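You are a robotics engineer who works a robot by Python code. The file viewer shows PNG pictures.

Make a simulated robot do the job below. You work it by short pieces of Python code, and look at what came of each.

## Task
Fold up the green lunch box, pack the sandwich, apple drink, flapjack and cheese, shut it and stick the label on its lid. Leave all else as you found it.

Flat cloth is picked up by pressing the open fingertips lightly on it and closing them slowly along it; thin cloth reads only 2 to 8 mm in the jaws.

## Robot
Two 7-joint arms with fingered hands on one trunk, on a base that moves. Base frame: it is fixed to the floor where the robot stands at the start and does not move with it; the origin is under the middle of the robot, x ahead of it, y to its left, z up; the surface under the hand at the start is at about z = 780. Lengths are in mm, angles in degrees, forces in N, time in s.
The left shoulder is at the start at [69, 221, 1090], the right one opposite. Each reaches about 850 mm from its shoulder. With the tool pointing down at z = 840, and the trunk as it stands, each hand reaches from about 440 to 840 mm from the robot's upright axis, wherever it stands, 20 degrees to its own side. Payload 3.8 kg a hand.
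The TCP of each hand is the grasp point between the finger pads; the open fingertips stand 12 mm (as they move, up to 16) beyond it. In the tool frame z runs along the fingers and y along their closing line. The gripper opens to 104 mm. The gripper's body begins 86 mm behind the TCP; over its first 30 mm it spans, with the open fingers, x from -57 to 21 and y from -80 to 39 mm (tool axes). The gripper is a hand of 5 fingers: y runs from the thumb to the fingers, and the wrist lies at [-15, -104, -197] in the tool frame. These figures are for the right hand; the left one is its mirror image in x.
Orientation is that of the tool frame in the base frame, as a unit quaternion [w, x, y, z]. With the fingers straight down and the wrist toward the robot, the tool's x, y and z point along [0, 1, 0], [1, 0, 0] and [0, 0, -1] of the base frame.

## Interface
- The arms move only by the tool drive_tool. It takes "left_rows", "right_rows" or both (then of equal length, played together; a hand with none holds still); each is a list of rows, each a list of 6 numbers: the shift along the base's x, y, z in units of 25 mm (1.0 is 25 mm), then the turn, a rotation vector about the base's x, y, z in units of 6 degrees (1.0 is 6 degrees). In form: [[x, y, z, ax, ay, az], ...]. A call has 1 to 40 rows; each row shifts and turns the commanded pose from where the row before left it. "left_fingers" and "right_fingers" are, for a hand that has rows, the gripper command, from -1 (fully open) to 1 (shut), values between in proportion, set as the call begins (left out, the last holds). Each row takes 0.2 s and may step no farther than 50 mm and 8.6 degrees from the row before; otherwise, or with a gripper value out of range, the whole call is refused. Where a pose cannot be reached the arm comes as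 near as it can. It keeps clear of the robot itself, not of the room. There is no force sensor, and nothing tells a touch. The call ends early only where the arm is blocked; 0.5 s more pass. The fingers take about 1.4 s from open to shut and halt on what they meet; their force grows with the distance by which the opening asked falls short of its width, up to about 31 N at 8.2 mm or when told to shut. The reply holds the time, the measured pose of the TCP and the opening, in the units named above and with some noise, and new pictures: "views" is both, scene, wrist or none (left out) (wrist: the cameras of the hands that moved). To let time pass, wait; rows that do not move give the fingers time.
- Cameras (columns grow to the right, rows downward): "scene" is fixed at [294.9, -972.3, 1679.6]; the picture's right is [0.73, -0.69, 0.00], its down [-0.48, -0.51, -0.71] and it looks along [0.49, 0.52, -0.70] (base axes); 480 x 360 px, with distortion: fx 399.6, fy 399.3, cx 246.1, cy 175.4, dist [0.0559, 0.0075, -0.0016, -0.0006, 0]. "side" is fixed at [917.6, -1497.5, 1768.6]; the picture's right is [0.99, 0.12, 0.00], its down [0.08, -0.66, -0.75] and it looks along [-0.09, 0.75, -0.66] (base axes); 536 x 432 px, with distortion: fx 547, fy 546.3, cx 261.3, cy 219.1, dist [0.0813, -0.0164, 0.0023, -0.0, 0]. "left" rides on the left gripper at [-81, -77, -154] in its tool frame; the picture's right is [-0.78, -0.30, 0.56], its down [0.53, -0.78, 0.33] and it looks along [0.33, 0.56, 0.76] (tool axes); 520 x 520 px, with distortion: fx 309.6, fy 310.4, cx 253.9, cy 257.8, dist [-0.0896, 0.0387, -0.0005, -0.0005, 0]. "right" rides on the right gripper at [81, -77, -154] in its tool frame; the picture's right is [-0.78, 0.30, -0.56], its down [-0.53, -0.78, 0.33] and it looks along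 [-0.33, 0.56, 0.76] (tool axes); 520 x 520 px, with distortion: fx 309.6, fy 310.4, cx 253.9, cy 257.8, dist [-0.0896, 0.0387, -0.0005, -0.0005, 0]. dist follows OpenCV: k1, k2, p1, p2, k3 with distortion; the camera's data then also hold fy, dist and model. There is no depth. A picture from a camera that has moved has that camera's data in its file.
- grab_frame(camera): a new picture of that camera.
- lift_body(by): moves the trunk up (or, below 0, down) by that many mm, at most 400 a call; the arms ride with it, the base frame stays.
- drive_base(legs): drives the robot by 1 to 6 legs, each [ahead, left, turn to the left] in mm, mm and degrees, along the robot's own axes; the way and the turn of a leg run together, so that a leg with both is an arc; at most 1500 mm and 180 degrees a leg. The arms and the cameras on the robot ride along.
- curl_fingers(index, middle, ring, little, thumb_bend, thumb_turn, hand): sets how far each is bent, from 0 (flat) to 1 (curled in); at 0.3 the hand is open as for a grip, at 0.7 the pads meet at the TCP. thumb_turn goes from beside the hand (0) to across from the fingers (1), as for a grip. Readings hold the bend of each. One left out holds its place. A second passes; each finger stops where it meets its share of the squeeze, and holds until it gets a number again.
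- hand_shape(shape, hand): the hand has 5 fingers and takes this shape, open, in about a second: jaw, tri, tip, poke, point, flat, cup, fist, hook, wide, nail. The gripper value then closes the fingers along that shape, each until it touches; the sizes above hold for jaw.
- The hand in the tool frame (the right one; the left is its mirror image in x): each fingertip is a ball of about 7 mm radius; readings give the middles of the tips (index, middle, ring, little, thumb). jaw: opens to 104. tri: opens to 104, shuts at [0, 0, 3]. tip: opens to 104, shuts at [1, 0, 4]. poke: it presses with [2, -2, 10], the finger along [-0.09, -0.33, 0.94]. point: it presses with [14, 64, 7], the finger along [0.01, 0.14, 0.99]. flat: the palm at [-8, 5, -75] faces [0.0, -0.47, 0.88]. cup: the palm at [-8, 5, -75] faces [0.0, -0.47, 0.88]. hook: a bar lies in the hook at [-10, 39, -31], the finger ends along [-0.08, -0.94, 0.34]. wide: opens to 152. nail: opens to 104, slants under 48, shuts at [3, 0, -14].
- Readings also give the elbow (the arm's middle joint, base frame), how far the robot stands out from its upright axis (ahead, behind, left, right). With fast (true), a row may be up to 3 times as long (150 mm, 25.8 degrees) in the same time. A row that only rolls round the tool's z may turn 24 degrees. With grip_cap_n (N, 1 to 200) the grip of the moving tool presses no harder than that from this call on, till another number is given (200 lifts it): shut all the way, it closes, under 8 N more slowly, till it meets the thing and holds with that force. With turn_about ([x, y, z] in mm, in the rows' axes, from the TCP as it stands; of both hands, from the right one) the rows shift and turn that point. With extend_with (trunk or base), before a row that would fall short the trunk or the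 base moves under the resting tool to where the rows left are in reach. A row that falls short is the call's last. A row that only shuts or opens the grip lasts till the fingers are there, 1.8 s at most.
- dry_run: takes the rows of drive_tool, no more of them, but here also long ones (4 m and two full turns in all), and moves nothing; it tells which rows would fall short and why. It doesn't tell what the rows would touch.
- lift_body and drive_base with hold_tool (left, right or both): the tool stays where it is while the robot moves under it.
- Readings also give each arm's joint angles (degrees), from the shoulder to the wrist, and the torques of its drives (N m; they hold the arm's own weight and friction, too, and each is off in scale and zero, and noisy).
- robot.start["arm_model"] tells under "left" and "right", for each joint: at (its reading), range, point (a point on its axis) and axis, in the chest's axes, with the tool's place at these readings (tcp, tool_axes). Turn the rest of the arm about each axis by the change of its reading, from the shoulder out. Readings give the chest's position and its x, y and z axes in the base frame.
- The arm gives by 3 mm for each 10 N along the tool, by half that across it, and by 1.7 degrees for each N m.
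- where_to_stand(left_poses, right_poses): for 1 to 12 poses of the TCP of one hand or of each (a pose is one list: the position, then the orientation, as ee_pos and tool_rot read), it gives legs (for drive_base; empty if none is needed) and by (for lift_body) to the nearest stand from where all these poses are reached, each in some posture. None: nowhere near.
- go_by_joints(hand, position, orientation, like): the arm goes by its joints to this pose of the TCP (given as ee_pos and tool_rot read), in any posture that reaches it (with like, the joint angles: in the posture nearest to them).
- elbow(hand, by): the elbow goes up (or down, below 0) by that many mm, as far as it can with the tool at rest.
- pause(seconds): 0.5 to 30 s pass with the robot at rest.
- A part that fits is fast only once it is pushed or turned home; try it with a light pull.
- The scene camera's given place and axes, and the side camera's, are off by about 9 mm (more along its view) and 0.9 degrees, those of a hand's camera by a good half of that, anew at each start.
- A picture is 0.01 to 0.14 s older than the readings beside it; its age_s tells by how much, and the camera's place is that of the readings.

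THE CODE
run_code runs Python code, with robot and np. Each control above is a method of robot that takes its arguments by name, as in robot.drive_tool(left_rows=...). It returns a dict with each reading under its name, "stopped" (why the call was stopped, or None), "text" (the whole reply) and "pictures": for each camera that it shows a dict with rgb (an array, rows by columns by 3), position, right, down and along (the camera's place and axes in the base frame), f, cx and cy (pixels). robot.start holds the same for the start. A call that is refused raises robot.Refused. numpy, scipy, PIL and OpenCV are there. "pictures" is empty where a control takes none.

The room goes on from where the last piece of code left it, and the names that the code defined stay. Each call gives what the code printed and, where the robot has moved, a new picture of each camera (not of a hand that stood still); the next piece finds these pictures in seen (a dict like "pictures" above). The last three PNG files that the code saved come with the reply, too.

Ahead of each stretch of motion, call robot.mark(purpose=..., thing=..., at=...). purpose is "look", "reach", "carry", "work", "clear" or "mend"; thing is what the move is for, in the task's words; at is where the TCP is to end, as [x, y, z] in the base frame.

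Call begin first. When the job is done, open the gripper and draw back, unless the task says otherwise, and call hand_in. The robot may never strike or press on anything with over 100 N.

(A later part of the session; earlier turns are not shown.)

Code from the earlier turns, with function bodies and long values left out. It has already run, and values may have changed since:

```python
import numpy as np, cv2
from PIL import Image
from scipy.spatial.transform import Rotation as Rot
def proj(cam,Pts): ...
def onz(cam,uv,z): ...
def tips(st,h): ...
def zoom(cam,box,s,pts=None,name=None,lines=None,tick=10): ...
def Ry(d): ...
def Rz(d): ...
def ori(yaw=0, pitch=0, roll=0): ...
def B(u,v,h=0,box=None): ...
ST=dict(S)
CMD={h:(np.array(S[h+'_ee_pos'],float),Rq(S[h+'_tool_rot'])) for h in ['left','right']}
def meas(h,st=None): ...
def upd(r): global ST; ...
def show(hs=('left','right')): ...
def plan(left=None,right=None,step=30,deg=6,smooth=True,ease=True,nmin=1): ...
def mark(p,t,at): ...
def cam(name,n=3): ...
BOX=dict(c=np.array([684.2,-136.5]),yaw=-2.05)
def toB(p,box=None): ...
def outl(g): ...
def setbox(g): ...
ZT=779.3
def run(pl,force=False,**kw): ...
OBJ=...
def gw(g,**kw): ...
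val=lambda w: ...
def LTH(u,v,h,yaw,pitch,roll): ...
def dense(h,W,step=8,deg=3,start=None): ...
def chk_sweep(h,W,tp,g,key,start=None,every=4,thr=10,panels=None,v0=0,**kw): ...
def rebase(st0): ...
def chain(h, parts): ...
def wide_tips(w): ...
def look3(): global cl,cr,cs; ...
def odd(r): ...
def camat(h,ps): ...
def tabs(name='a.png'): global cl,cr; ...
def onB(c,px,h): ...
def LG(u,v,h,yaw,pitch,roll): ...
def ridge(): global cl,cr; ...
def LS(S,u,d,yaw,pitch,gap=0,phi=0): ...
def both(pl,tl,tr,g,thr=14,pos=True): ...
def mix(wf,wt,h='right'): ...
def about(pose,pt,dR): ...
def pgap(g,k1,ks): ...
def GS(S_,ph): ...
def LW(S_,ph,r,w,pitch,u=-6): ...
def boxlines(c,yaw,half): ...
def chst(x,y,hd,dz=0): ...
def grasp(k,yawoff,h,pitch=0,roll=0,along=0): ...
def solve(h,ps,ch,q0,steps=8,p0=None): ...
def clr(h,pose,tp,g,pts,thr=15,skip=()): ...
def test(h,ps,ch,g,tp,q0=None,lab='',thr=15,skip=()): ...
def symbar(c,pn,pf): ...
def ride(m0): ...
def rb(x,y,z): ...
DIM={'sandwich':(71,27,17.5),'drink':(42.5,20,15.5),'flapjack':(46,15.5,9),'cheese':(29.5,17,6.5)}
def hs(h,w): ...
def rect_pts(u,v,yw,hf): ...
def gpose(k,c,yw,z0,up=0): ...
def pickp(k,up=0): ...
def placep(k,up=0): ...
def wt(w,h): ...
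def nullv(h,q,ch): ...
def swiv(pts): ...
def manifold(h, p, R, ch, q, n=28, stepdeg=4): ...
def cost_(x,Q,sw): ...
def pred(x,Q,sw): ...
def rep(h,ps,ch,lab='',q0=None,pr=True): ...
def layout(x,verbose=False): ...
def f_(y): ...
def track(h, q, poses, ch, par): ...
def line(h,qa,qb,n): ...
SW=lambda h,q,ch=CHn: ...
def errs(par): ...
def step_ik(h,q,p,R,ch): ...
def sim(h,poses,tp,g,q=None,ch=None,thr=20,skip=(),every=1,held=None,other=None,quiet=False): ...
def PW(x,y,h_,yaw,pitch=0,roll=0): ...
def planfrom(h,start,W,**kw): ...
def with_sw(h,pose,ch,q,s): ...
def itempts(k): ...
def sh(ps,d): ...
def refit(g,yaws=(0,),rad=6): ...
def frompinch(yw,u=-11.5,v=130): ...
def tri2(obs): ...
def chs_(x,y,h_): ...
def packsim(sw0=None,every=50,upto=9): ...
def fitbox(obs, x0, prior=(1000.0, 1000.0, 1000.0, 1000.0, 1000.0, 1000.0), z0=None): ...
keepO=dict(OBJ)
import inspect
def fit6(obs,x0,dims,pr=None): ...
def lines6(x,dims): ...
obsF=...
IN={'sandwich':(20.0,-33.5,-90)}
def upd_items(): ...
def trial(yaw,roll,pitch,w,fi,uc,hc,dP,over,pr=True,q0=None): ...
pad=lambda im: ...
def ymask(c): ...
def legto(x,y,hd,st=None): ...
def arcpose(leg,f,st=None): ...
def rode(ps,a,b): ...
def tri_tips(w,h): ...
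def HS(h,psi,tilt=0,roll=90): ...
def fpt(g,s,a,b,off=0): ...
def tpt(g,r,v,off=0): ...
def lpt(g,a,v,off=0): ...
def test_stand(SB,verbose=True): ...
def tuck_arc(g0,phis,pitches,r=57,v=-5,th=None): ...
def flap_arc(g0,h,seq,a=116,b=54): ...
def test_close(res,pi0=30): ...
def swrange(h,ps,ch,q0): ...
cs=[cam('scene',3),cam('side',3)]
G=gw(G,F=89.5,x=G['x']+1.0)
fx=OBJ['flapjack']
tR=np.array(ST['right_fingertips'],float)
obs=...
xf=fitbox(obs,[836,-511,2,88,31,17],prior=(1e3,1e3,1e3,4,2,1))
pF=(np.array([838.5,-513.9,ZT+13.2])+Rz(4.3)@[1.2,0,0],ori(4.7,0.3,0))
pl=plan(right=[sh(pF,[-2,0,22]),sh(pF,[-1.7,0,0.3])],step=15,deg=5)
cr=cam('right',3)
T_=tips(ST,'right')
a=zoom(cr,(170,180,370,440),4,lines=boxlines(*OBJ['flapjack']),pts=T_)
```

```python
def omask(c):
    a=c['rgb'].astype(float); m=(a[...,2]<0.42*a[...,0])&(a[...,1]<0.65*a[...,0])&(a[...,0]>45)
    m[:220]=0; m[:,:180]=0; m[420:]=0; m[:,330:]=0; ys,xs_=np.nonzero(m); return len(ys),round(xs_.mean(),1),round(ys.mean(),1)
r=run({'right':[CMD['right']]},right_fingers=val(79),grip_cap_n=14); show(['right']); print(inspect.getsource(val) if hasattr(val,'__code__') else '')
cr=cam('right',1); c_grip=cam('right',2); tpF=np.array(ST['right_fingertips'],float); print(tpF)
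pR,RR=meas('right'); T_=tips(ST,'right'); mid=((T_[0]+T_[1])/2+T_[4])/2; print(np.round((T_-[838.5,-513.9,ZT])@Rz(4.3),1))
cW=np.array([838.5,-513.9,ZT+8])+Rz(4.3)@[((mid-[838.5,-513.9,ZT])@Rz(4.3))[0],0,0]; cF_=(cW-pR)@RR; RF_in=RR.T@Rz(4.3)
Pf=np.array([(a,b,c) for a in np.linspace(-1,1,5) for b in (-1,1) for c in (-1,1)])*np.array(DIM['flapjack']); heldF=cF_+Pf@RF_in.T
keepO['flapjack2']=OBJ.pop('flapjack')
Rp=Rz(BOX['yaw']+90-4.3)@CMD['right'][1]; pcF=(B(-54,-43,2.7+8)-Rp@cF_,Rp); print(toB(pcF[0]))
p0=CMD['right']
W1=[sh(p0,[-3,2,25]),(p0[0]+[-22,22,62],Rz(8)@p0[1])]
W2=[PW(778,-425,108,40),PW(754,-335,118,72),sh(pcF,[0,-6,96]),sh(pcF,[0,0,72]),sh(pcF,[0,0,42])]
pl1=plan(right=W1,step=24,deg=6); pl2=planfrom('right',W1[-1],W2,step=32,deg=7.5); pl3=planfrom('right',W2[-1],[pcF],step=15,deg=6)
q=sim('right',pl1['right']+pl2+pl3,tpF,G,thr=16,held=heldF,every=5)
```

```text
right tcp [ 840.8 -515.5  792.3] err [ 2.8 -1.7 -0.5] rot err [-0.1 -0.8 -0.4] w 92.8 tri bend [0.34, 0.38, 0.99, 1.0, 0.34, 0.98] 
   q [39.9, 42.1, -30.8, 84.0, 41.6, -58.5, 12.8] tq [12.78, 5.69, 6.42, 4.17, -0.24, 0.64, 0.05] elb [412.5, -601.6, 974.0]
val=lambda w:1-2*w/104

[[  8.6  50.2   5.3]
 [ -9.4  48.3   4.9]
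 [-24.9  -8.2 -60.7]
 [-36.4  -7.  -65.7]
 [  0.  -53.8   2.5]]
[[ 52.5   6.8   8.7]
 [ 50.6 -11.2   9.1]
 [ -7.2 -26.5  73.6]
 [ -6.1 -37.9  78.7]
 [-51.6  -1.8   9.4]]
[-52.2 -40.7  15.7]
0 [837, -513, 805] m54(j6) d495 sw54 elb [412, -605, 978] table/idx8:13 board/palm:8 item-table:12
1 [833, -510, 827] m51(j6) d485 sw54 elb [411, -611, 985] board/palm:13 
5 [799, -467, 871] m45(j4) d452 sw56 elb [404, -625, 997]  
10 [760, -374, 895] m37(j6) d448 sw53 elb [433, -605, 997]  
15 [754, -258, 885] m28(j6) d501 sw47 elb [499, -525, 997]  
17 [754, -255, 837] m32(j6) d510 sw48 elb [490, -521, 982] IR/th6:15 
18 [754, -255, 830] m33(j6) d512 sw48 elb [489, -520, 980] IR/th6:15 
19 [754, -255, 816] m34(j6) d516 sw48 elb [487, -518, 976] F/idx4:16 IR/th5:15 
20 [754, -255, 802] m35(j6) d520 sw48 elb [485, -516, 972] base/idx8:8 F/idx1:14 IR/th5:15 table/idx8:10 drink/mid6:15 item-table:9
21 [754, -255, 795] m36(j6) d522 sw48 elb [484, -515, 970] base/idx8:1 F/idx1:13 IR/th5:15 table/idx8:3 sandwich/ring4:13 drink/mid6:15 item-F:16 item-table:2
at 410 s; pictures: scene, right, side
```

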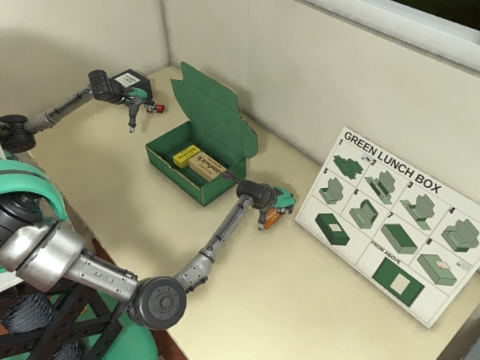

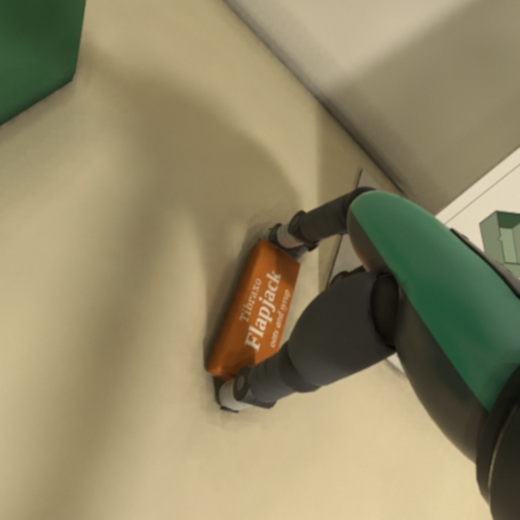

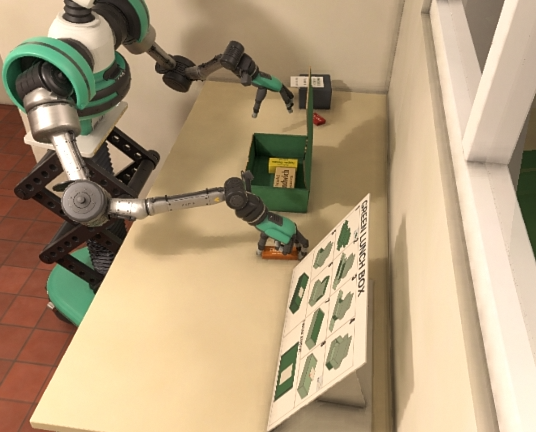

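```python
pcF=(B(-52,-45,2.7+8)-Rp@cF_,Rp)
W2=[PW(778,-425,108,40),PW(754,-335,118,72),sh(pcF,[0,-6,96]),sh(pcF,[0,0,72]),sh(pcF,[0,0,42])]
mark('carry','flapjack',pcF[0])
m0=omask(c_grip); r=run(pl1,views='wrist'); m1=omask(r['pictures']['right']); print(m0,m1,ST['right_width'],ST['right_fingertips'])
if abs(m1[1]-m0[1])<5 and abs(m1[2]-m0[2])<6 and m1[0]>0.8*m0[0]:
    r=run(plan(right=W2,step=32,deg=7.5))
show(['right'])
cr=cam('right',1); cr=cam('right',3); cs=[cam('scene',3),cam('side',3)]; print(omask(cr))
pR,RR=meas('right'); xs=np.r_[pR+RR@cF_,np.degrees(Rot.from_matrix(RR@RF_in).as_rotvec())]
a=zoom(cr,(0,0,520,520),2,lines=outl(G)+lines6(xs,DIM['flapjack']),tick=50); Image.fromarray(a).save('a.png')
```

```text
(5707, np.float64(252.5), np.float64(312.2)) (5575, np.float64(252.8), np.float64(306.6)) 90.6 [[7.9, 50.6, 3.4], [-8.7, 49.8, 4.0], [-25.2, -5.2, -65.4], [-36.9, -5.9, -70.0], [1.1, -51.5, 3.8]]
right tcp [ 759.7 -258.6  835.5] err [ 3.3 -1.3 -1.5] rot err [ 0.5  0.  -0.5] w 90.7 tri bend [0.37, 0.37, 1.0, 1.0, 0.34, 0.99] 
   q [55.0, 23.6, -44.3, 79.3, 78.7, -82.3, -58.4] tq [16.24, -0.28, 6.86, 4.9, 0.69, 0.54, 0.01] elb [489.2, -517.9, 981.5]
(5755, np.float64(254.0), np.float64(308.1))
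at 414 s; pictures: scene, right, side, a.png
```

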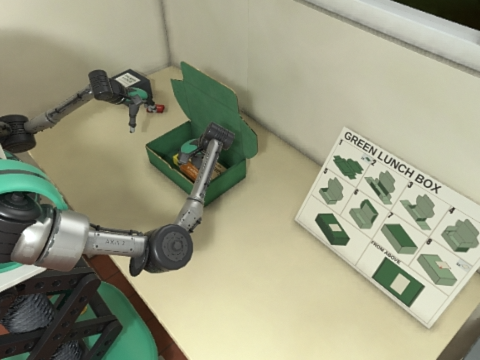

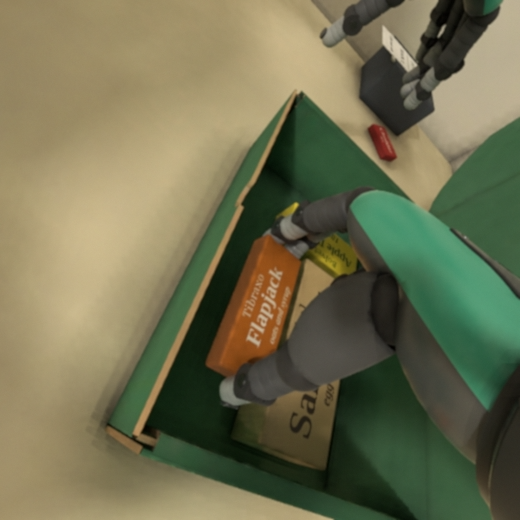

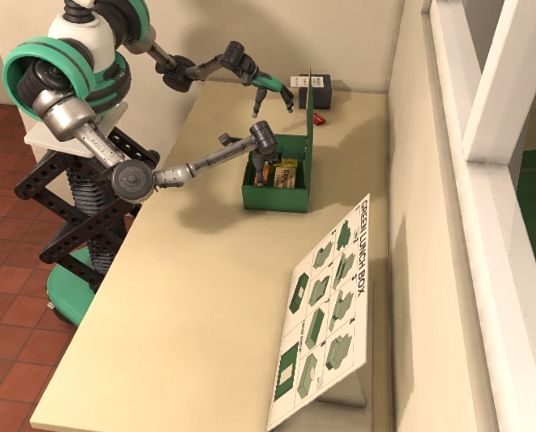

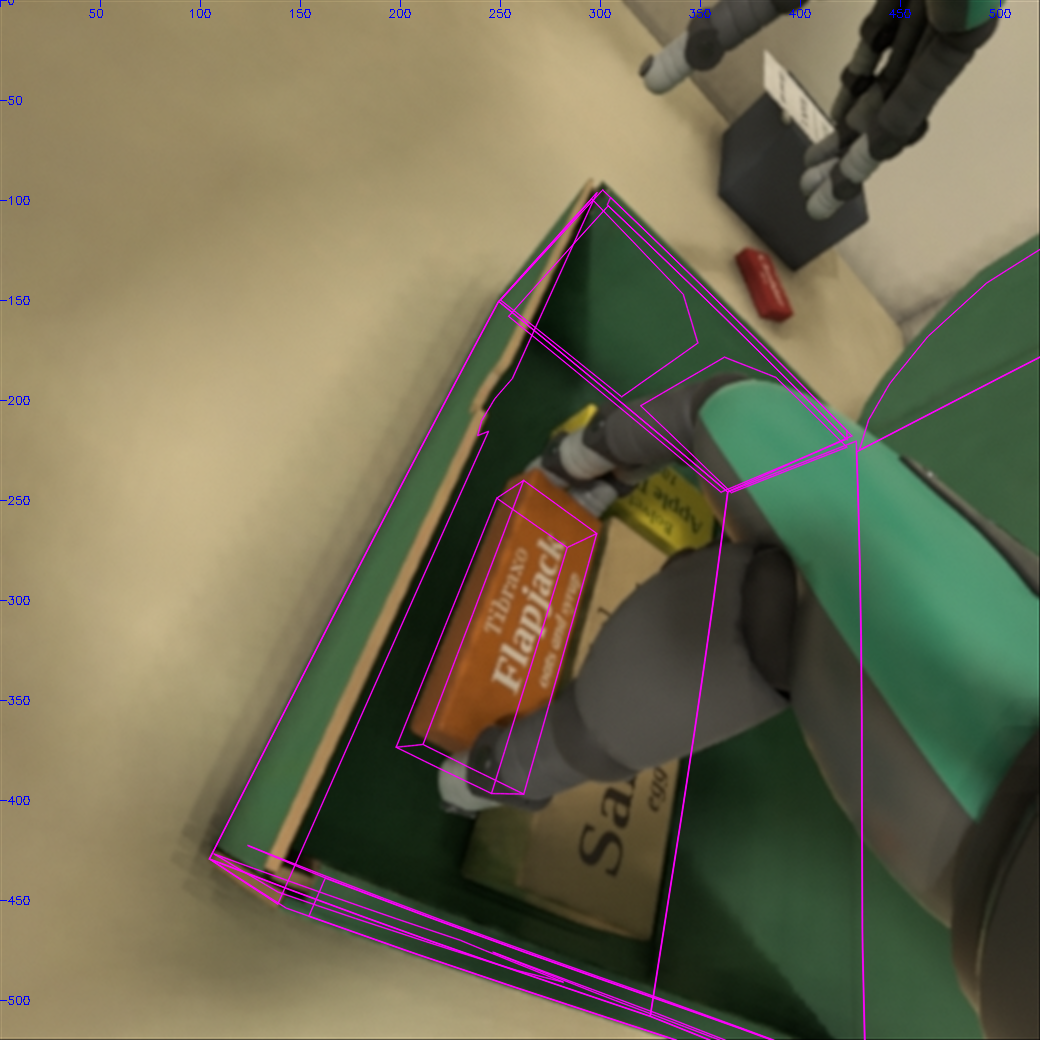

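```python
pc2=sh(pcF,[-2.5,0,1.8])
pl=plan(right=[pc2],step=14,deg=6)
r=run(pl); show(['right'])
mark('clear','flapjack',pc2[0])
r=run({'right':[CMD['right']]},right_fingers=val(103)); show(['right'])
cr=cam('right',1); cr=cam('right',3)
pR,RR=meas('right'); xs=np.r_[pR+RR@cF_,np.degrees(Rot.from_matrix(RR@RF_in).as_rotvec())]; print(toB(xs[:3]),np.round(toB(tips(ST,'right')),1))
a=zoom(cr,(0,0,520,520),2,lines=outl(G)+lines6(xs,DIM['flapjack']),tick=50); Image.fromarray(a).save('a.png')
```

```text
right tcp [ 757.3 -258.9  794.9] err [ 3.4 -1.6 -1.9] rot err [ 0.5 -0.2 -0.5] w 89.3 tri bend [0.38, 0.38, 1.0, 1.0, 0.34, 0.98] 
   q [52.6, 23.6, -46.5, 76.7, 78.3, -78.1, -61.8] tq [15.52, -0.02, 5.7, 4.11, 0.35, 0.42, 0.04] elb [483.8, -517.7, 972.1]
right tcp [ 757.  -259.1  793.1] err [ 3.1 -1.8 -3.7] rot err [ 0.6 -0.1 -0.5] w 102.1 tri bend [0.3, 0.31, 0.96, 0.96, 0.31, 0.97] 
   q [52.5, 23.6, -46.5, 76.7, 78.4, -78.0, -61.9] tq [16.12, -0.72, 6.47, 4.67, 0.67, 0.39, 0.04] elb [482.4, -517.2, 969.7]
[-51.5 -46.7   8.8] [[ -58.3   13.2   11.7]
 [ -40.6   12.1   10.8]
 [ -24.3  -53.    69.6]
 [ -14.   -53.9   75.9]
 [ -50.4 -103.2   11. ]]
at 417 s; pictures: scene, right, side, a.png
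```

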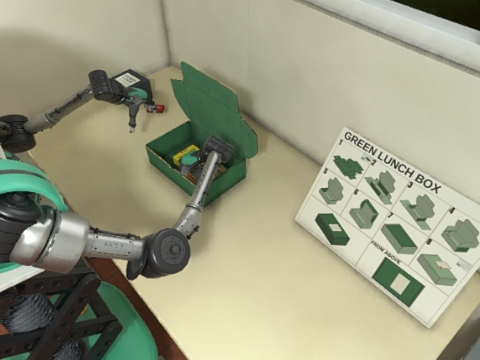

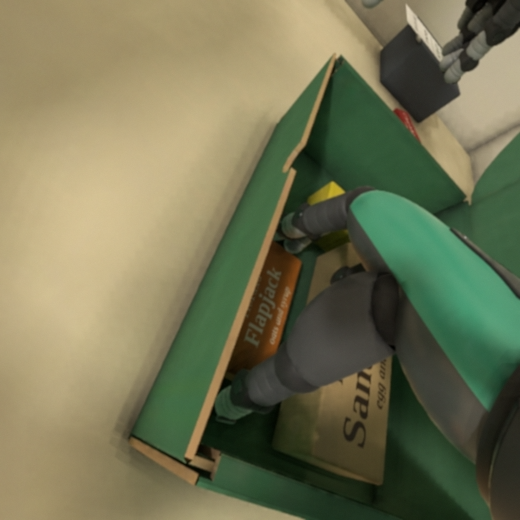

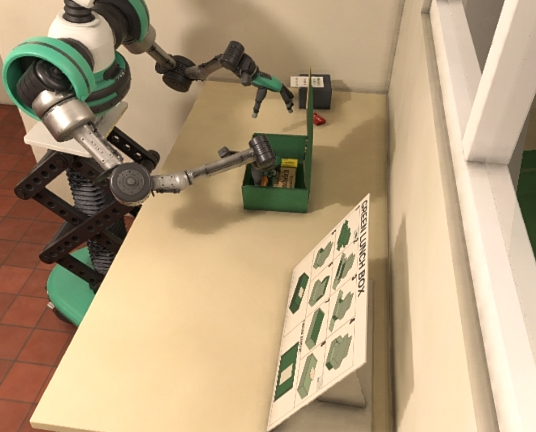

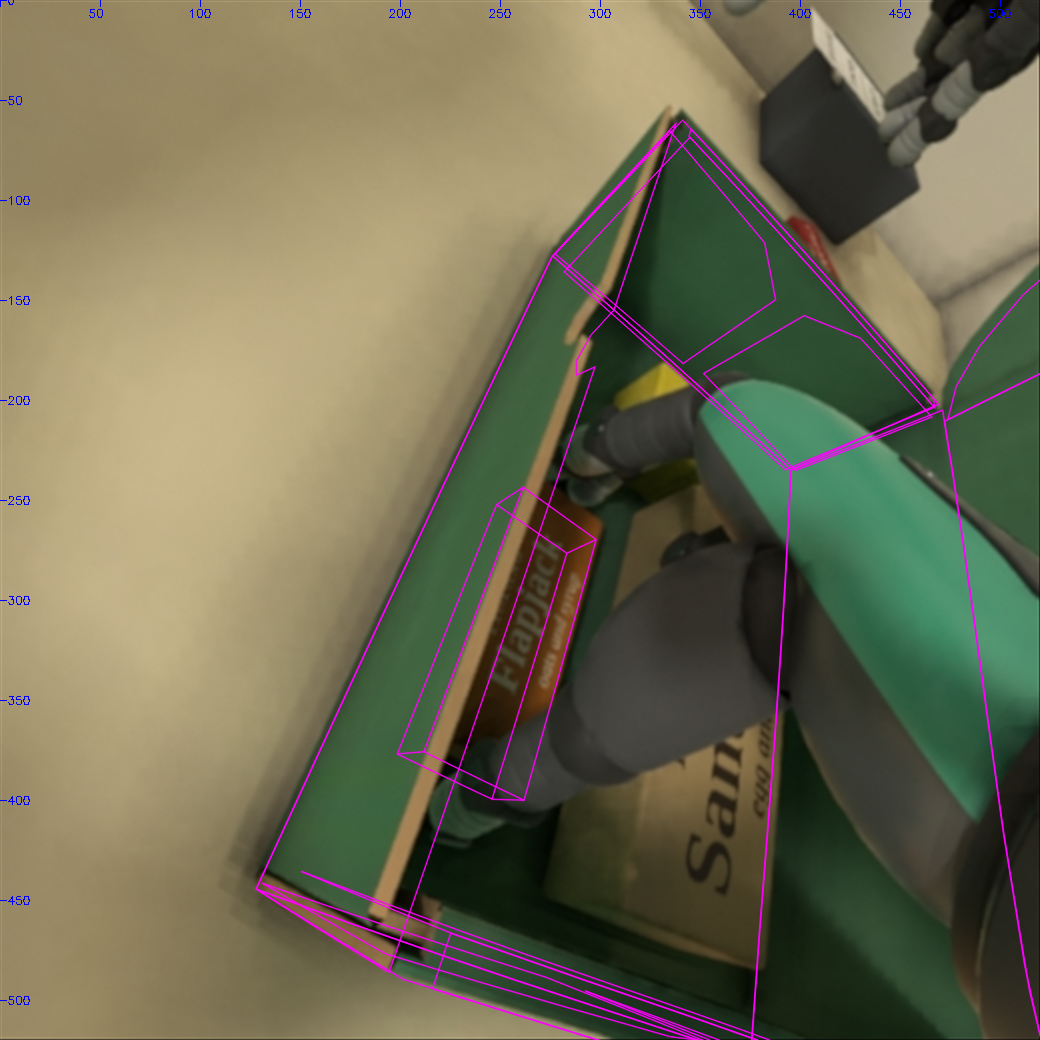

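```python
IN['flapjack']=(-51,-44,90); upd_items(); G=gw(G,F=88.0)
cx=OBJ['cheese']; pC=(np.array([cx[0][0],cx[0][1],ZT+12.5]),ori(cx[1],0,0))
mark('reach','cheese',pC[0])
r=upd(robot.hand_shape(shape='tri',hand='left')); print(ST['left_width'],ST['left_fingertips'])
eR=CMD['right']; WR=[sh(eR,[0,0,50]),sh(eR,[0,-4,100]),(B(-52,-105,205),ori(60,10))]
WLc=[PW(825,90,100,-15),sh(pC,[-7,-4,56]),sh(pC,[-2.5,0,32])]
pl=plan(left=WLc,right=WR,step=30,deg=7.5); print(len(pl['left']))
tRr=np.array(ST['right_fingertips'],float); tLl=np.array(ST['left_fingertips'],float)
sim('right',pl['right'],tRr,G,thr=12,every=5,skip=('flapjack','table','base')); sim('left',pl['left'],tLl,G,thr=20,every=5,skip=('cheese',))
r=run(pl,left_fingers=val(78)); show()
cl=cam('left',1); cl=cam('left',3); cr=cam('right',3); cs=[cam('scene',3),cam('side',3)]; T_=tips(ST,'left')
a=zoom(cl,(170,200,400,440),4.5,lines=boxlines(*OBJ['cheese']),pts=T_); Image.fromarray(a).save('a.png')
a=zoom(cr,(0,0,520,520),2,lines=outl(G),tick=50); Image.fromarray(a).save('b.png')
```

```text
97.5 [[-8.8, 56.4, 4.0], [8.7, 58.9, 4.4], [25.3, -7.9, -53.4], [36.0, -9.2, -55.1], [0.2, -58.9, 2.1]]
11
0 [754, -257, 808] m35(j6) d518 sw48 elb [485, -519, 976] IR/th6:10
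1 [754, -257, 832] m33(j6) d512 sw48 elb [489, -522, 982] IR/th6:10
2 [754, -257, 856] m31(j6) d507 sw48 elb [493, -524, 989] IR/th7:12
5 [754, -267, 920] m29(j6) d482 sw47 elb [493, -542, 1002] 
10 [757, -320, 984] m37(j6) d424 sw48 elb [452, -595, 1005] 
0 [768, 4, 894] m16(j6) d364 sw35 elb [430, 159, 923] 
5 [836, 101, 876] m39(j6) d466 sw42 elb [438, 211, 966] 
9 [889, 143, 840] m38(j6) d577 sw36 elb [505, 182, 1007] disp/th7:20
10 [892, 145, 824] m39(j6) d584 sw36 elb [507, 178, 1006] disp/th6:18
left tcp [891.2 146.2 823.9] err [-0.3  1.2  0.1] rot err [-0.1 -0.1 -0.4] w 77.1 tri bend [0.4, 0.4, 0.95, 0.96, 0.41, 0.99] 
   q [54.9, 34.1, -16.2, 51.6, 65.8, -75.5, -57.1] tq [16.23, 5.48, 4.41, 6.18, 0.71, 0.29, 0.04] elb [507.5, 180.8, 1006.9]
right tcp [ 758.  -320.6  983.6] err [ 1.4 -1.  -0.7] rot err [ 0.4 -0.4 -0.4] w 102.0 tri bend [0.31, 0.31, 0.95, 0.96, 0.31, 0.97] 
   q [51.6, 39.1, -28.7, 105.2, 77.2, -77.3, -21.2] tq [14.33, 1.98, 7.0, 3.31, 0.35, 0.88, 0.02] elb [451.0, -591.2, 999.9]
at 422 s; pictures: scene, right, left, side, a.png, b.png
```

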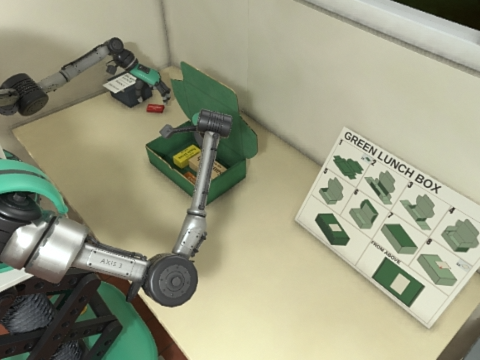

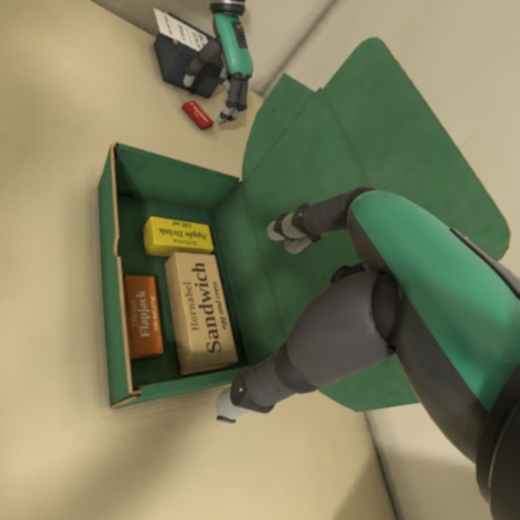

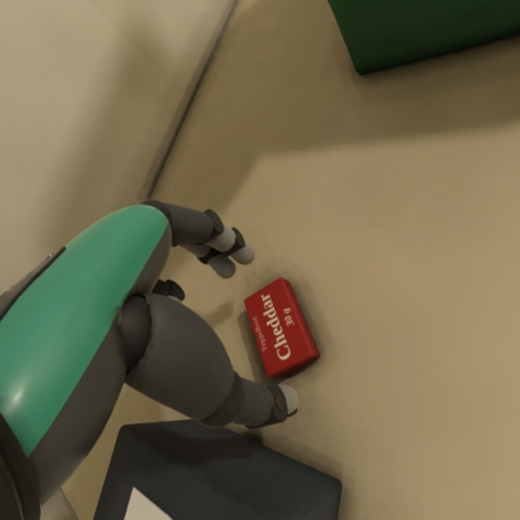

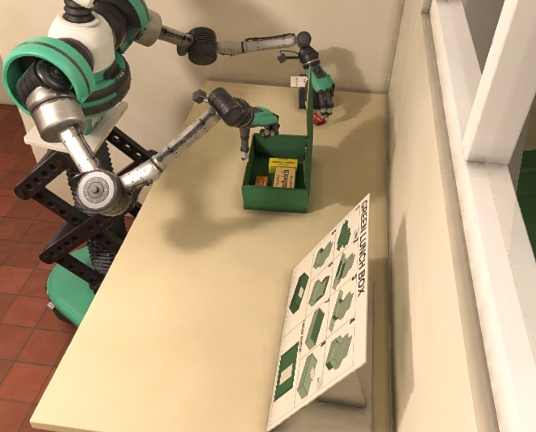

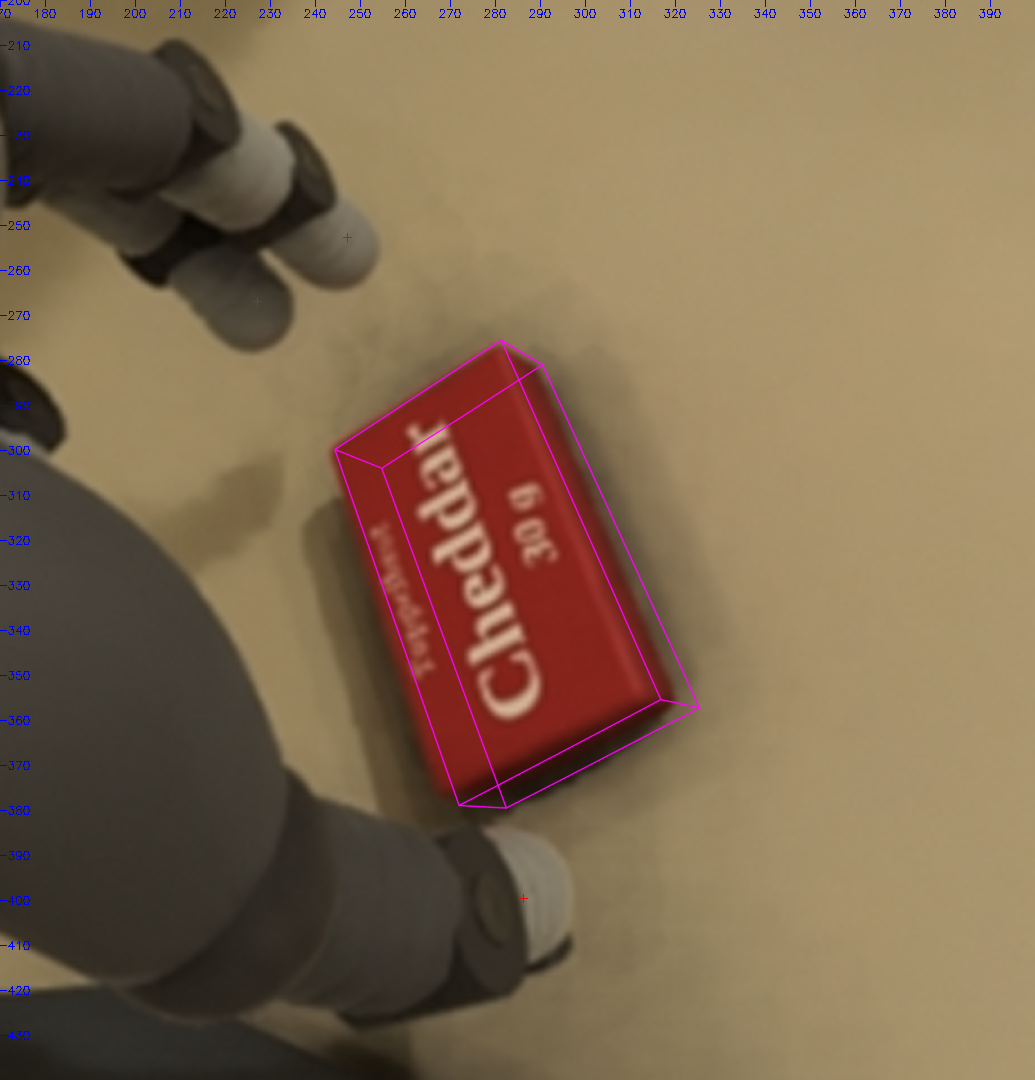

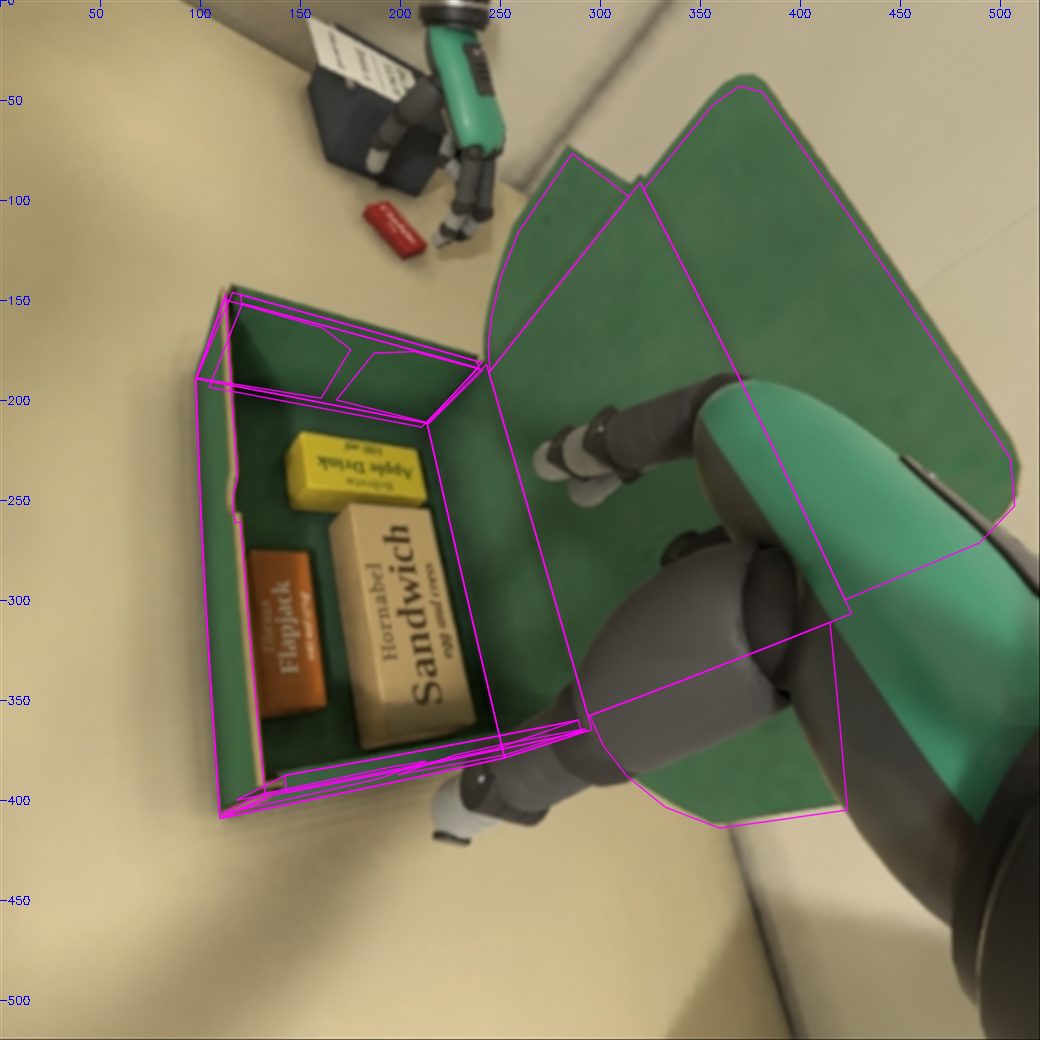

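```python
o=np.array([1,-2.0])
obs=[(cl,(1,-1,1),np.array((281,276.5))+o,1),(cl,(1,1,1),np.array((243,299.5))+o,1),(cl,(-1,1,1),np.array((268,377.8))+o,1),(cl,(-1,-1,1),np.array((314,355.5))+o,1),(cl,(-1,-1,0),np.array((321.5,356))+o,0.5),(cl,(1,-1,0),np.array((290,283))+o,0.5)]
xc=fitbox(obs,[894,145,-47.5,59,34,13],prior=(1e3,1e3,1e3,3,2,0.7))
OBJ['cheese']=((xc[0],xc[1],ZT+6.5),xc[2],(xc[3]/2,xc[4]/2,6.5)); DIM['cheese']=(xc[3]/2,xc[4]/2,6.5)
tLl=np.array(ST['left_fingertips'],float); print(tLl)
pC=(np.array([xc[0],xc[1],ZT+13.6])+Rz(xc[2])@[1.0,0,0],ori(xc[2]+0.4,0.5,0))
pl=plan(left=[sh(pC,[-1.5,-0.5,18]),sh(pC,[-1.2,-0.5,0.6])],step=13,deg=5)
sim('left',pl['left'],tLl,G,thr=14,every=5,skip=('cheese',))
r=run(pl); show(['left'])
cl=cam('left',1); cl=cam('left',3); T_=tips(ST,'left')
print(np.round((T_-[xc[0],xc[1],ZT])@Rz(xc[2]),1))
a=zoom(cl,(170,200,400,440),4.5,lines=boxlines(*OBJ['cheese']),pts=T_); Image.fromarray(a).save('a.png')
```

```text
fit [895.7 144.  -49.1  59.1  34.6  13.1] res [ 0.1 -0.1  0.3  0.4  0.1 -0.1 -0.3 -0.1  0.1  0.6 -0.2 -0.7]
[[ -9.1  46.2   3.9]
 [  8.4  46.    3.6]
 [ 25.6  -7.1 -55.1]
 [ 36.9  -7.7 -61.9]
 [ -0.2 -46.9   3.6]]
0 [893, 144, 819] m40(j6) d588 sw35 elb [510, 174, 1007] 
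2 [895, 143, 799] m42(j6) d595 sw35 elb [514, 167, 1006] table/th8:8
3 [895, 143, 794] m42(j4) d597 sw35 elb [514, 166, 1006] table/th8:2
left tcp [893.1 142.9 794.5] err [-2.   0.2  1. ] rot err [-0.2 -0.  -0.4] w 77.1 tri bend [0.4, 0.4, 0.95, 0.96, 0.41, 0.99] 
   q [55.2, 31.9, -16.2, 45.8, 66.1, -72.7, -62.3] tq [17.19, 4.94, 3.43, 5.58, 0.64, 0.43, -0.03] elb [512.2, 166.8, 1002.3]
[[ 45.4 -11.7  11.9]
 [ 45.1   5.8  12.1]
 [ -8.7  23.1  70.2]
 [ -9.4  34.4  76.9]
 [-47.7  -2.9  11. ]]
at 423 s; pictures: scene, left, side, a.png
```

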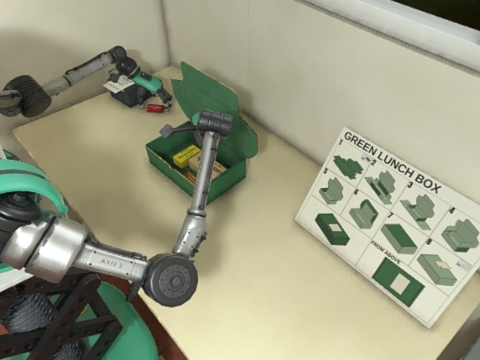

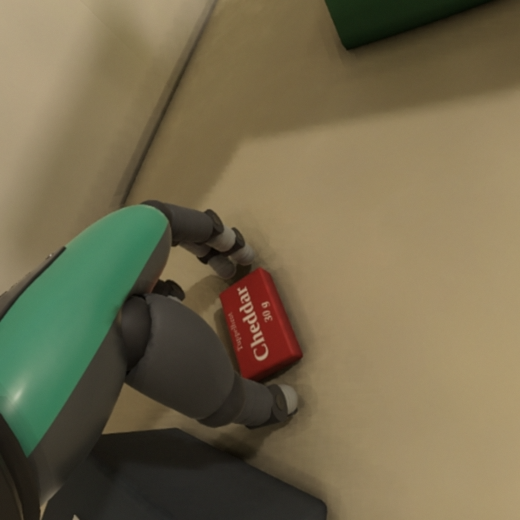

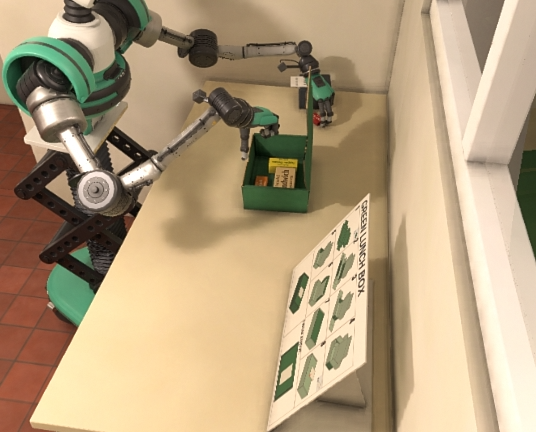

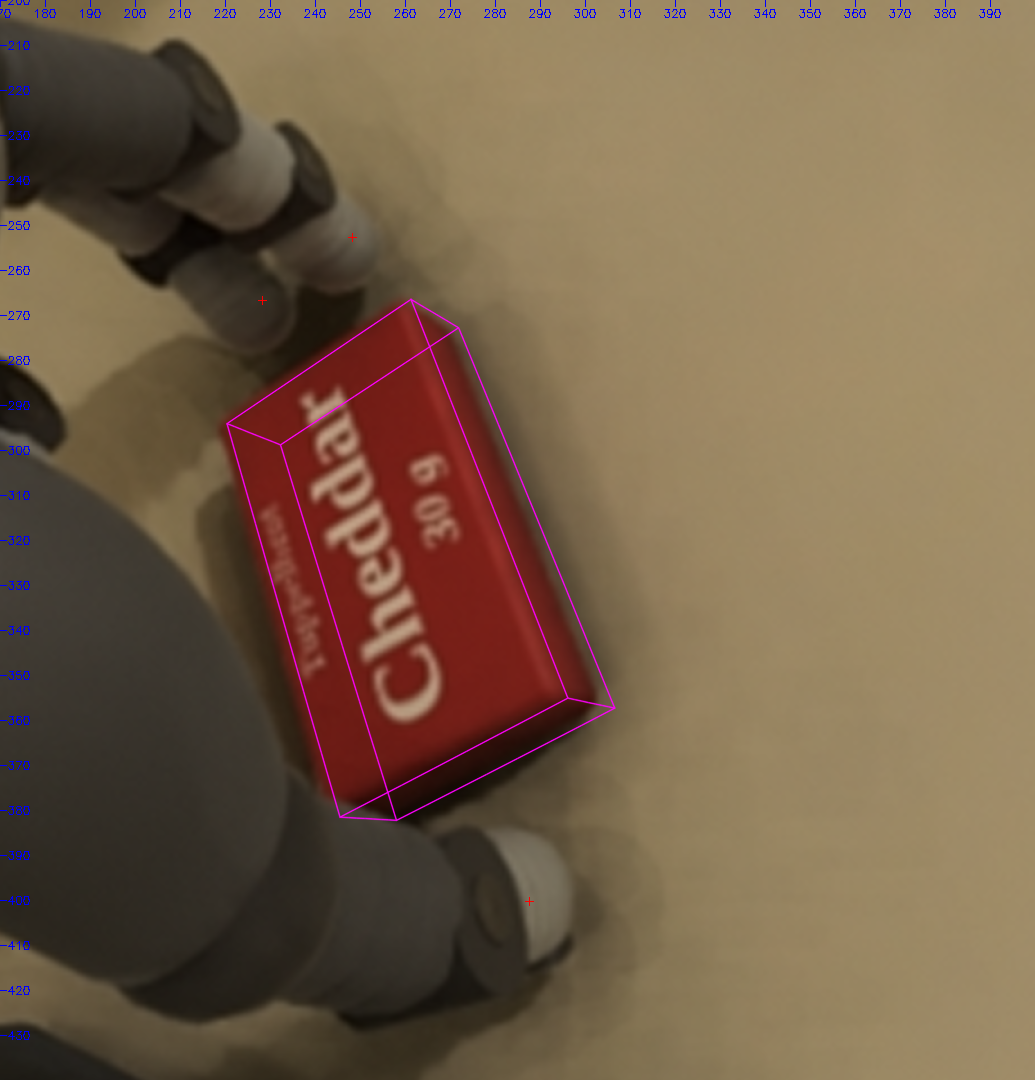

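```python
def rmask(c):
    a=c['rgb'].astype(float); m=(a[...,1]<0.42*a[...,0])&(a[...,0]>40)
    m[:220]=0; m[:,:190]=0; m[420:]=0; m[:,340:]=0; ys,xs_=np.nonzero(m); return len(ys),round(xs_.mean(),1),round(ys.mean(),1)
r=run({'left':[sh(CMD['left'],Rz(xc[2])@[1.0,2.5,-3.2])]}); print(np.round((tips(ST,'left')-[xc[0],xc[1],ZT])@Rz(xc[2]),1))
r=run({'left':[CMD['left']]},left_fingers=val(52),grip_cap_n=10); show(['left'])
cl=cam('left',1); c_grip=cam('left',2); tpC=np.array(ST['left_fingertips'],float)
pL,RL=meas('left'); T_=tips(ST,'left'); mid=((T_[0]+T_[1])/2+T_[4])/2; c0=np.array([xc[0],xc[1],ZT]); print(np.round((T_-c0)@Rz(xc[2]),1))
cW=c0+[0,0,6.5]+Rz(xc[2])@[((mid-c0)@Rz(xc[2]))[0],0,0]; cC_=(cW-pL)@RL; RC_in=RL.T@Rz(xc[2])
Pc=np.array([(a,b,c) for a in np.linspace(-1,1,5) for b in (-1,1) for c in (-1,1)])*np.array(DIM['cheese']); heldC=cC_+Pc@RC_in.T
keepO['cheese2']=OBJ.pop('cheese')
Rp=Rz(BOX['yaw']-90-xc[2])@CMD['left'][1]; pcC=(B(-58,52,2.7+6.5)-Rp@cC_,Rp); print(toB(pcC[0]))
p0=CMD['left']
W1=[sh(p0,[-2,-3,22]),(p0[0]+[-22,-24,55],Rz(-3)@p0[1])]
W2=[PW(805,52,100,-62),PW(758,-65,114,-80),sh(pcC,[0,6,98]),sh(pcC,[0,0,72]),sh(pcC,[0,0,42])]
pl1=plan(left=W1,step=24,deg=6); pl2=planfrom('left',W1[-1],W2,step=32,deg=7.5); pl3=planfrom('left',W2[-1],[pcC],step=15,deg=6)
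q=sim('left',pl1['left']+pl2+pl3,tpC,G,thr=16,held=heldC,every=5,other=('right',meas('right'),np.array(ST['right_fingertips'])))
a=zoom(c_grip,(170,200,400,440),4.5,pts=T_); Image.fromarray(a).save('a.png')
```

```text
[[ 45.2  -9.1   8.1]
 [ 45.    8.4   8.4]
 [ -8.8  25.6  66.4]
 [ -9.5  36.9  73.2]
 [-47.9  -0.3   7.2]]
left tcp [895.5 145.5 792.3] err [-2.2  1.9  2. ] rot err [ 0.  -0.  -0.5] w 59.8 tri bend [0.47, 0.47, 0.96, 0.97, 0.47, 0.99] 
   q [56.2, 31.4, -16.5, 43.8, 65.9, -72.3, -63.2] tq [15.68, 3.95, 2.53, 5.15, 0.71, 0.35, -0.02] elb [515.4, 164.3, 1005.5]
[[ 35.6  -7.5   9.2]
 [ 35.2  10.1   8.7]
 [ -8.8  26.3  69.2]
 [-10.2  36.5  75.7]
 [-38.6   0.4  10.1]]
[-57.1  51.7  15.7]
0 [897, 143, 802] m42(j6) d597 sw34 elb [516, 166, 1009] table/mid8:11 item-table:9
5 [839, 92, 864] m31(j6) d527 sw39 elb [473, 196, 984]  
10 [764, -41, 893] m24(j6) d461 sw39 elb [471, 175, 964]  
15 [747, -163, 853] m28(j6) d479 sw36 elb [493, 112, 949]  item-F:13
16 [747, -163, 837] m29(j6) d483 sw36 elb [489, 112, 945] F/idx6:15 IL/th5:13 item-F:12 item-drink:14
17 [747, -163, 830] m30(j6) d484 sw36 elb [487, 112, 943] F/idx6:15 IL/th5:11 item-F:12 item-drink:9
18 [747, -163, 816] m31(j6) d488 sw36 elb [484, 111, 940] F/idx3:14 IL/th4:10 flapjack/idx8:13 item-F:12 item-drink:7
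19 [747, -163, 802] m33(j6) d492 sw36 elb [480, 110, 937] base/mid8:8 F/idx2:12 IL/th4:10 table/mid8:11 drink/ring5:14 flapjack/mid7:2 item-F:11 item-table:10 item-drink:7
20 [747, -163, 795] m33(j6) d495 sw36 elb [479, 110, 935] base/mid8:1 F/idx1:11 IL/th4:10 table/mid8:4 drink/ring5:7 flapjack/mid7:-1 item-F:11 item-table:3 item-drink:7
at 424 s; pictures: scene, left, side, a.png
```

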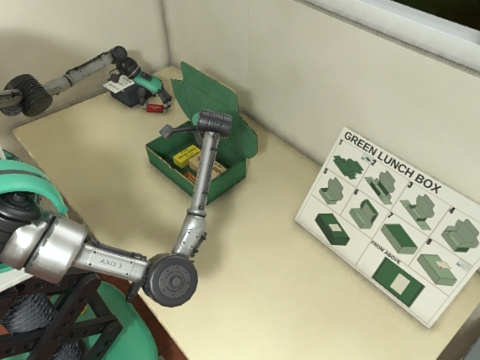

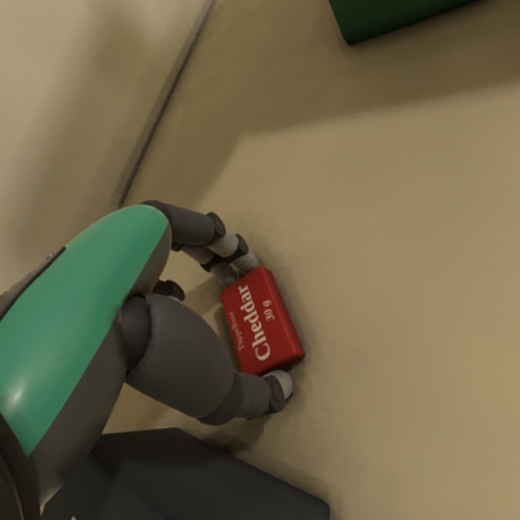

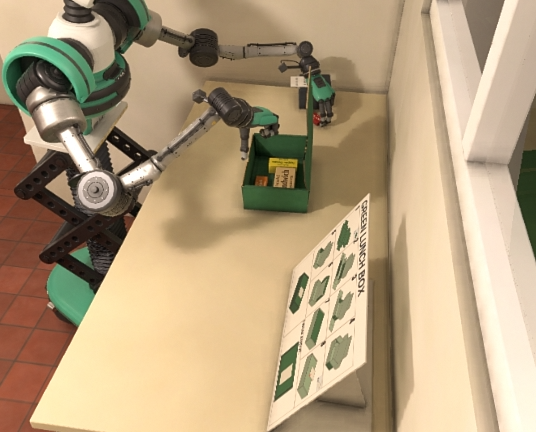

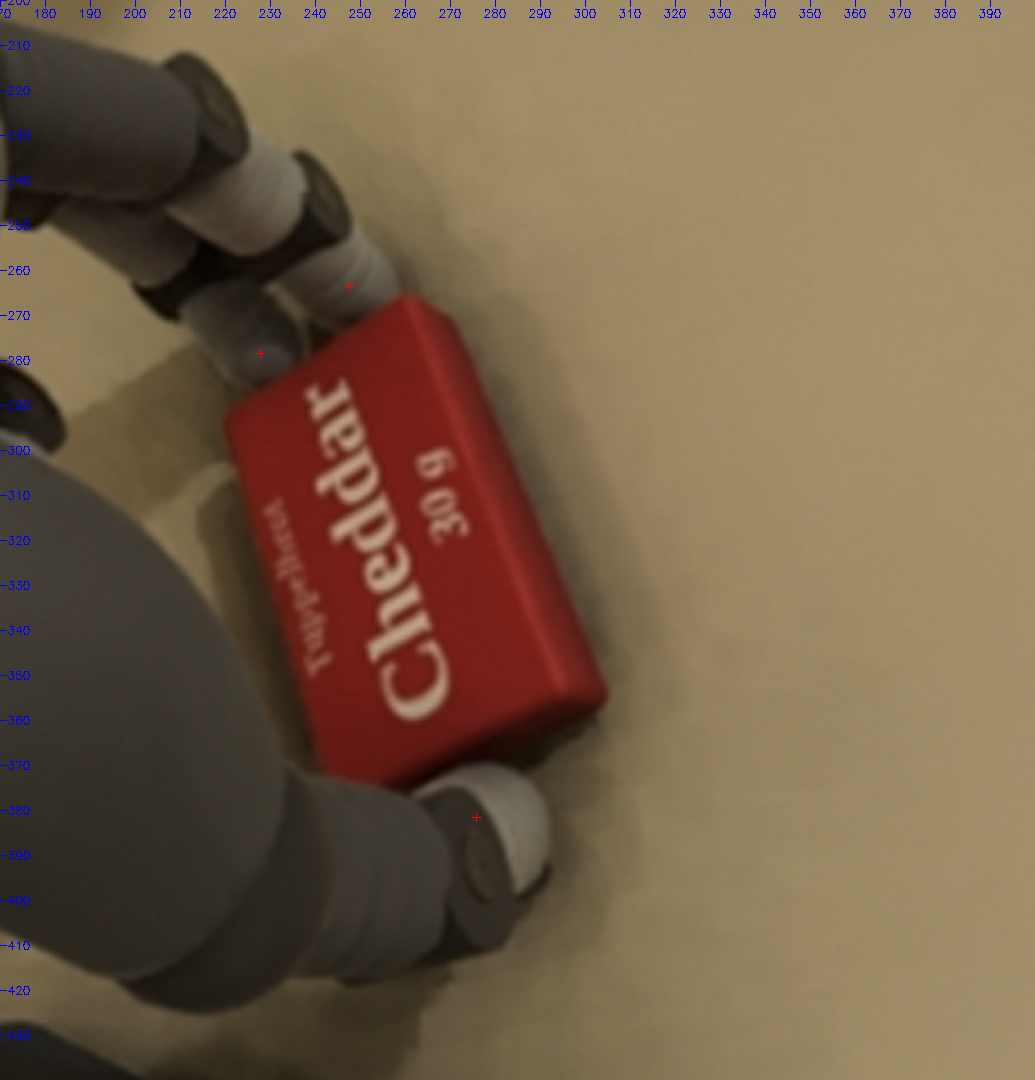

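```python
print('flapjack end',toB(onz(cr,np.array([[126,274.5],[157,275.]]),ZT+18.7)),'drink near',toB(onz(cr,np.array([[150.5,216],[154,246.]]),ZT+32.7)))
Rp2=Rz(BOX['yaw']-90)@Ry(2.5)@Rz(-xc[2])@CMD['left'][1]; pcC=(B(-58,57.5,2.7+6.5+1.3)-Rp2@cC_,Rp2)
W2=[PW(805,52,100,-62),PW(758,-62,114,-80),sh(pcC,[0,5,98]),sh(pcC,[0,0,72]),sh(pcC,[0,0,42])]
mark('carry','cheese',pcC[0])
m0=rmask(c_grip); r=run(pl1,views='wrist'); m1=rmask(r['pictures']['left']); print(m0,m1,ST['left_width'])
if abs(m1[1]-m0[1])<5 and abs(m1[2]-m0[2])<6 and m1[0]>0.8*m0[0]:
    r=run(plan(left=W2,step=32,deg=7.5))
show(['left'])
cl=cam('left',1); cl=cam('left',3); cr=cam('right',3); cs=[cam('scene',3),cam('side',3)]; print(rmask(cl))
pL,RL=meas('left'); xs=np.r_[pL+RL@cC_,np.degrees(Rot.from_matrix(RL@RC_in).as_rotvec())]; print(toB(xs[:3]))
sim('left',plan(left=[pcC],step=15)['left'],np.array(ST['left_fingertips']),G,thr=12,held=heldC)
a=zoom(cl,(0,0,520,520),1.85,lines=outl(G)+lines6(xs,DIM['cheese']),tick=50); b=zoom(cr,(60,100,320,360),3.7,lines=outl(G)+lines6(xs,DIM['cheese']),tick=50); Image.fromarray(np.hstack([a,b])).save('a.png')
```

```text
flapjack end [[-65.9   3.4  18.7]
 [-29.4   4.4  18.7]] drink near [[-34.6  78.1  32.7]
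 [-34.9  35.4  32.7]]
(4541, np.float64(261.3), np.float64(323.3)) (4341, np.float64(261.7), np.float64(320.8)) 54.6
left tcp [ 744.6 -158.5  835.8] err [-2.  -0.6 -2.5] rot err [-0.3  0.1 -0.6] w 54.9 tri bend [0.48, 0.48, 1.0, 1.0, 0.5, 1.0] 
   q [45.0, 21.8, -34.2, 90.2, 65.5, -86.6, -47.9] tq [14.67, 0.53, 4.67, 5.24, 0.56, 0.62, -0.05] elb [493.9, 113.7, 947.3]
(3342, np.float64(256.0), np.float64(322.3))
[-60.  57.  50.]
0 [747, -158, 831] m28(j6) d483 sw37 elb [491, 113, 947] IL/th5:9 item-drink:9
1 [747, -158, 817] m30(j6) d487 sw37 elb [488, 113, 943] IL/th5:8 item-F:12 item-drink:7
2 [747, -158, 803] m31(j6) d491 sw37 elb [484, 112, 940] base/mid8:8 F/idx2:12 IL/th4:7 table/mid8:11 flapjack/mid7:6 item-F:11 item-table:10 item-drink:7
3 [747, -158, 796] m32(j6) d493 sw37 elb [483, 111, 939] base/mid8:1 F/idx1:11 IL/th4:7 table/mid8:4 drink/ring4:11 flapjack/mid6:2 item-F:11 item-table:3 item-drink:7
at 429 s; pictures: scene, left, side, a.png
```

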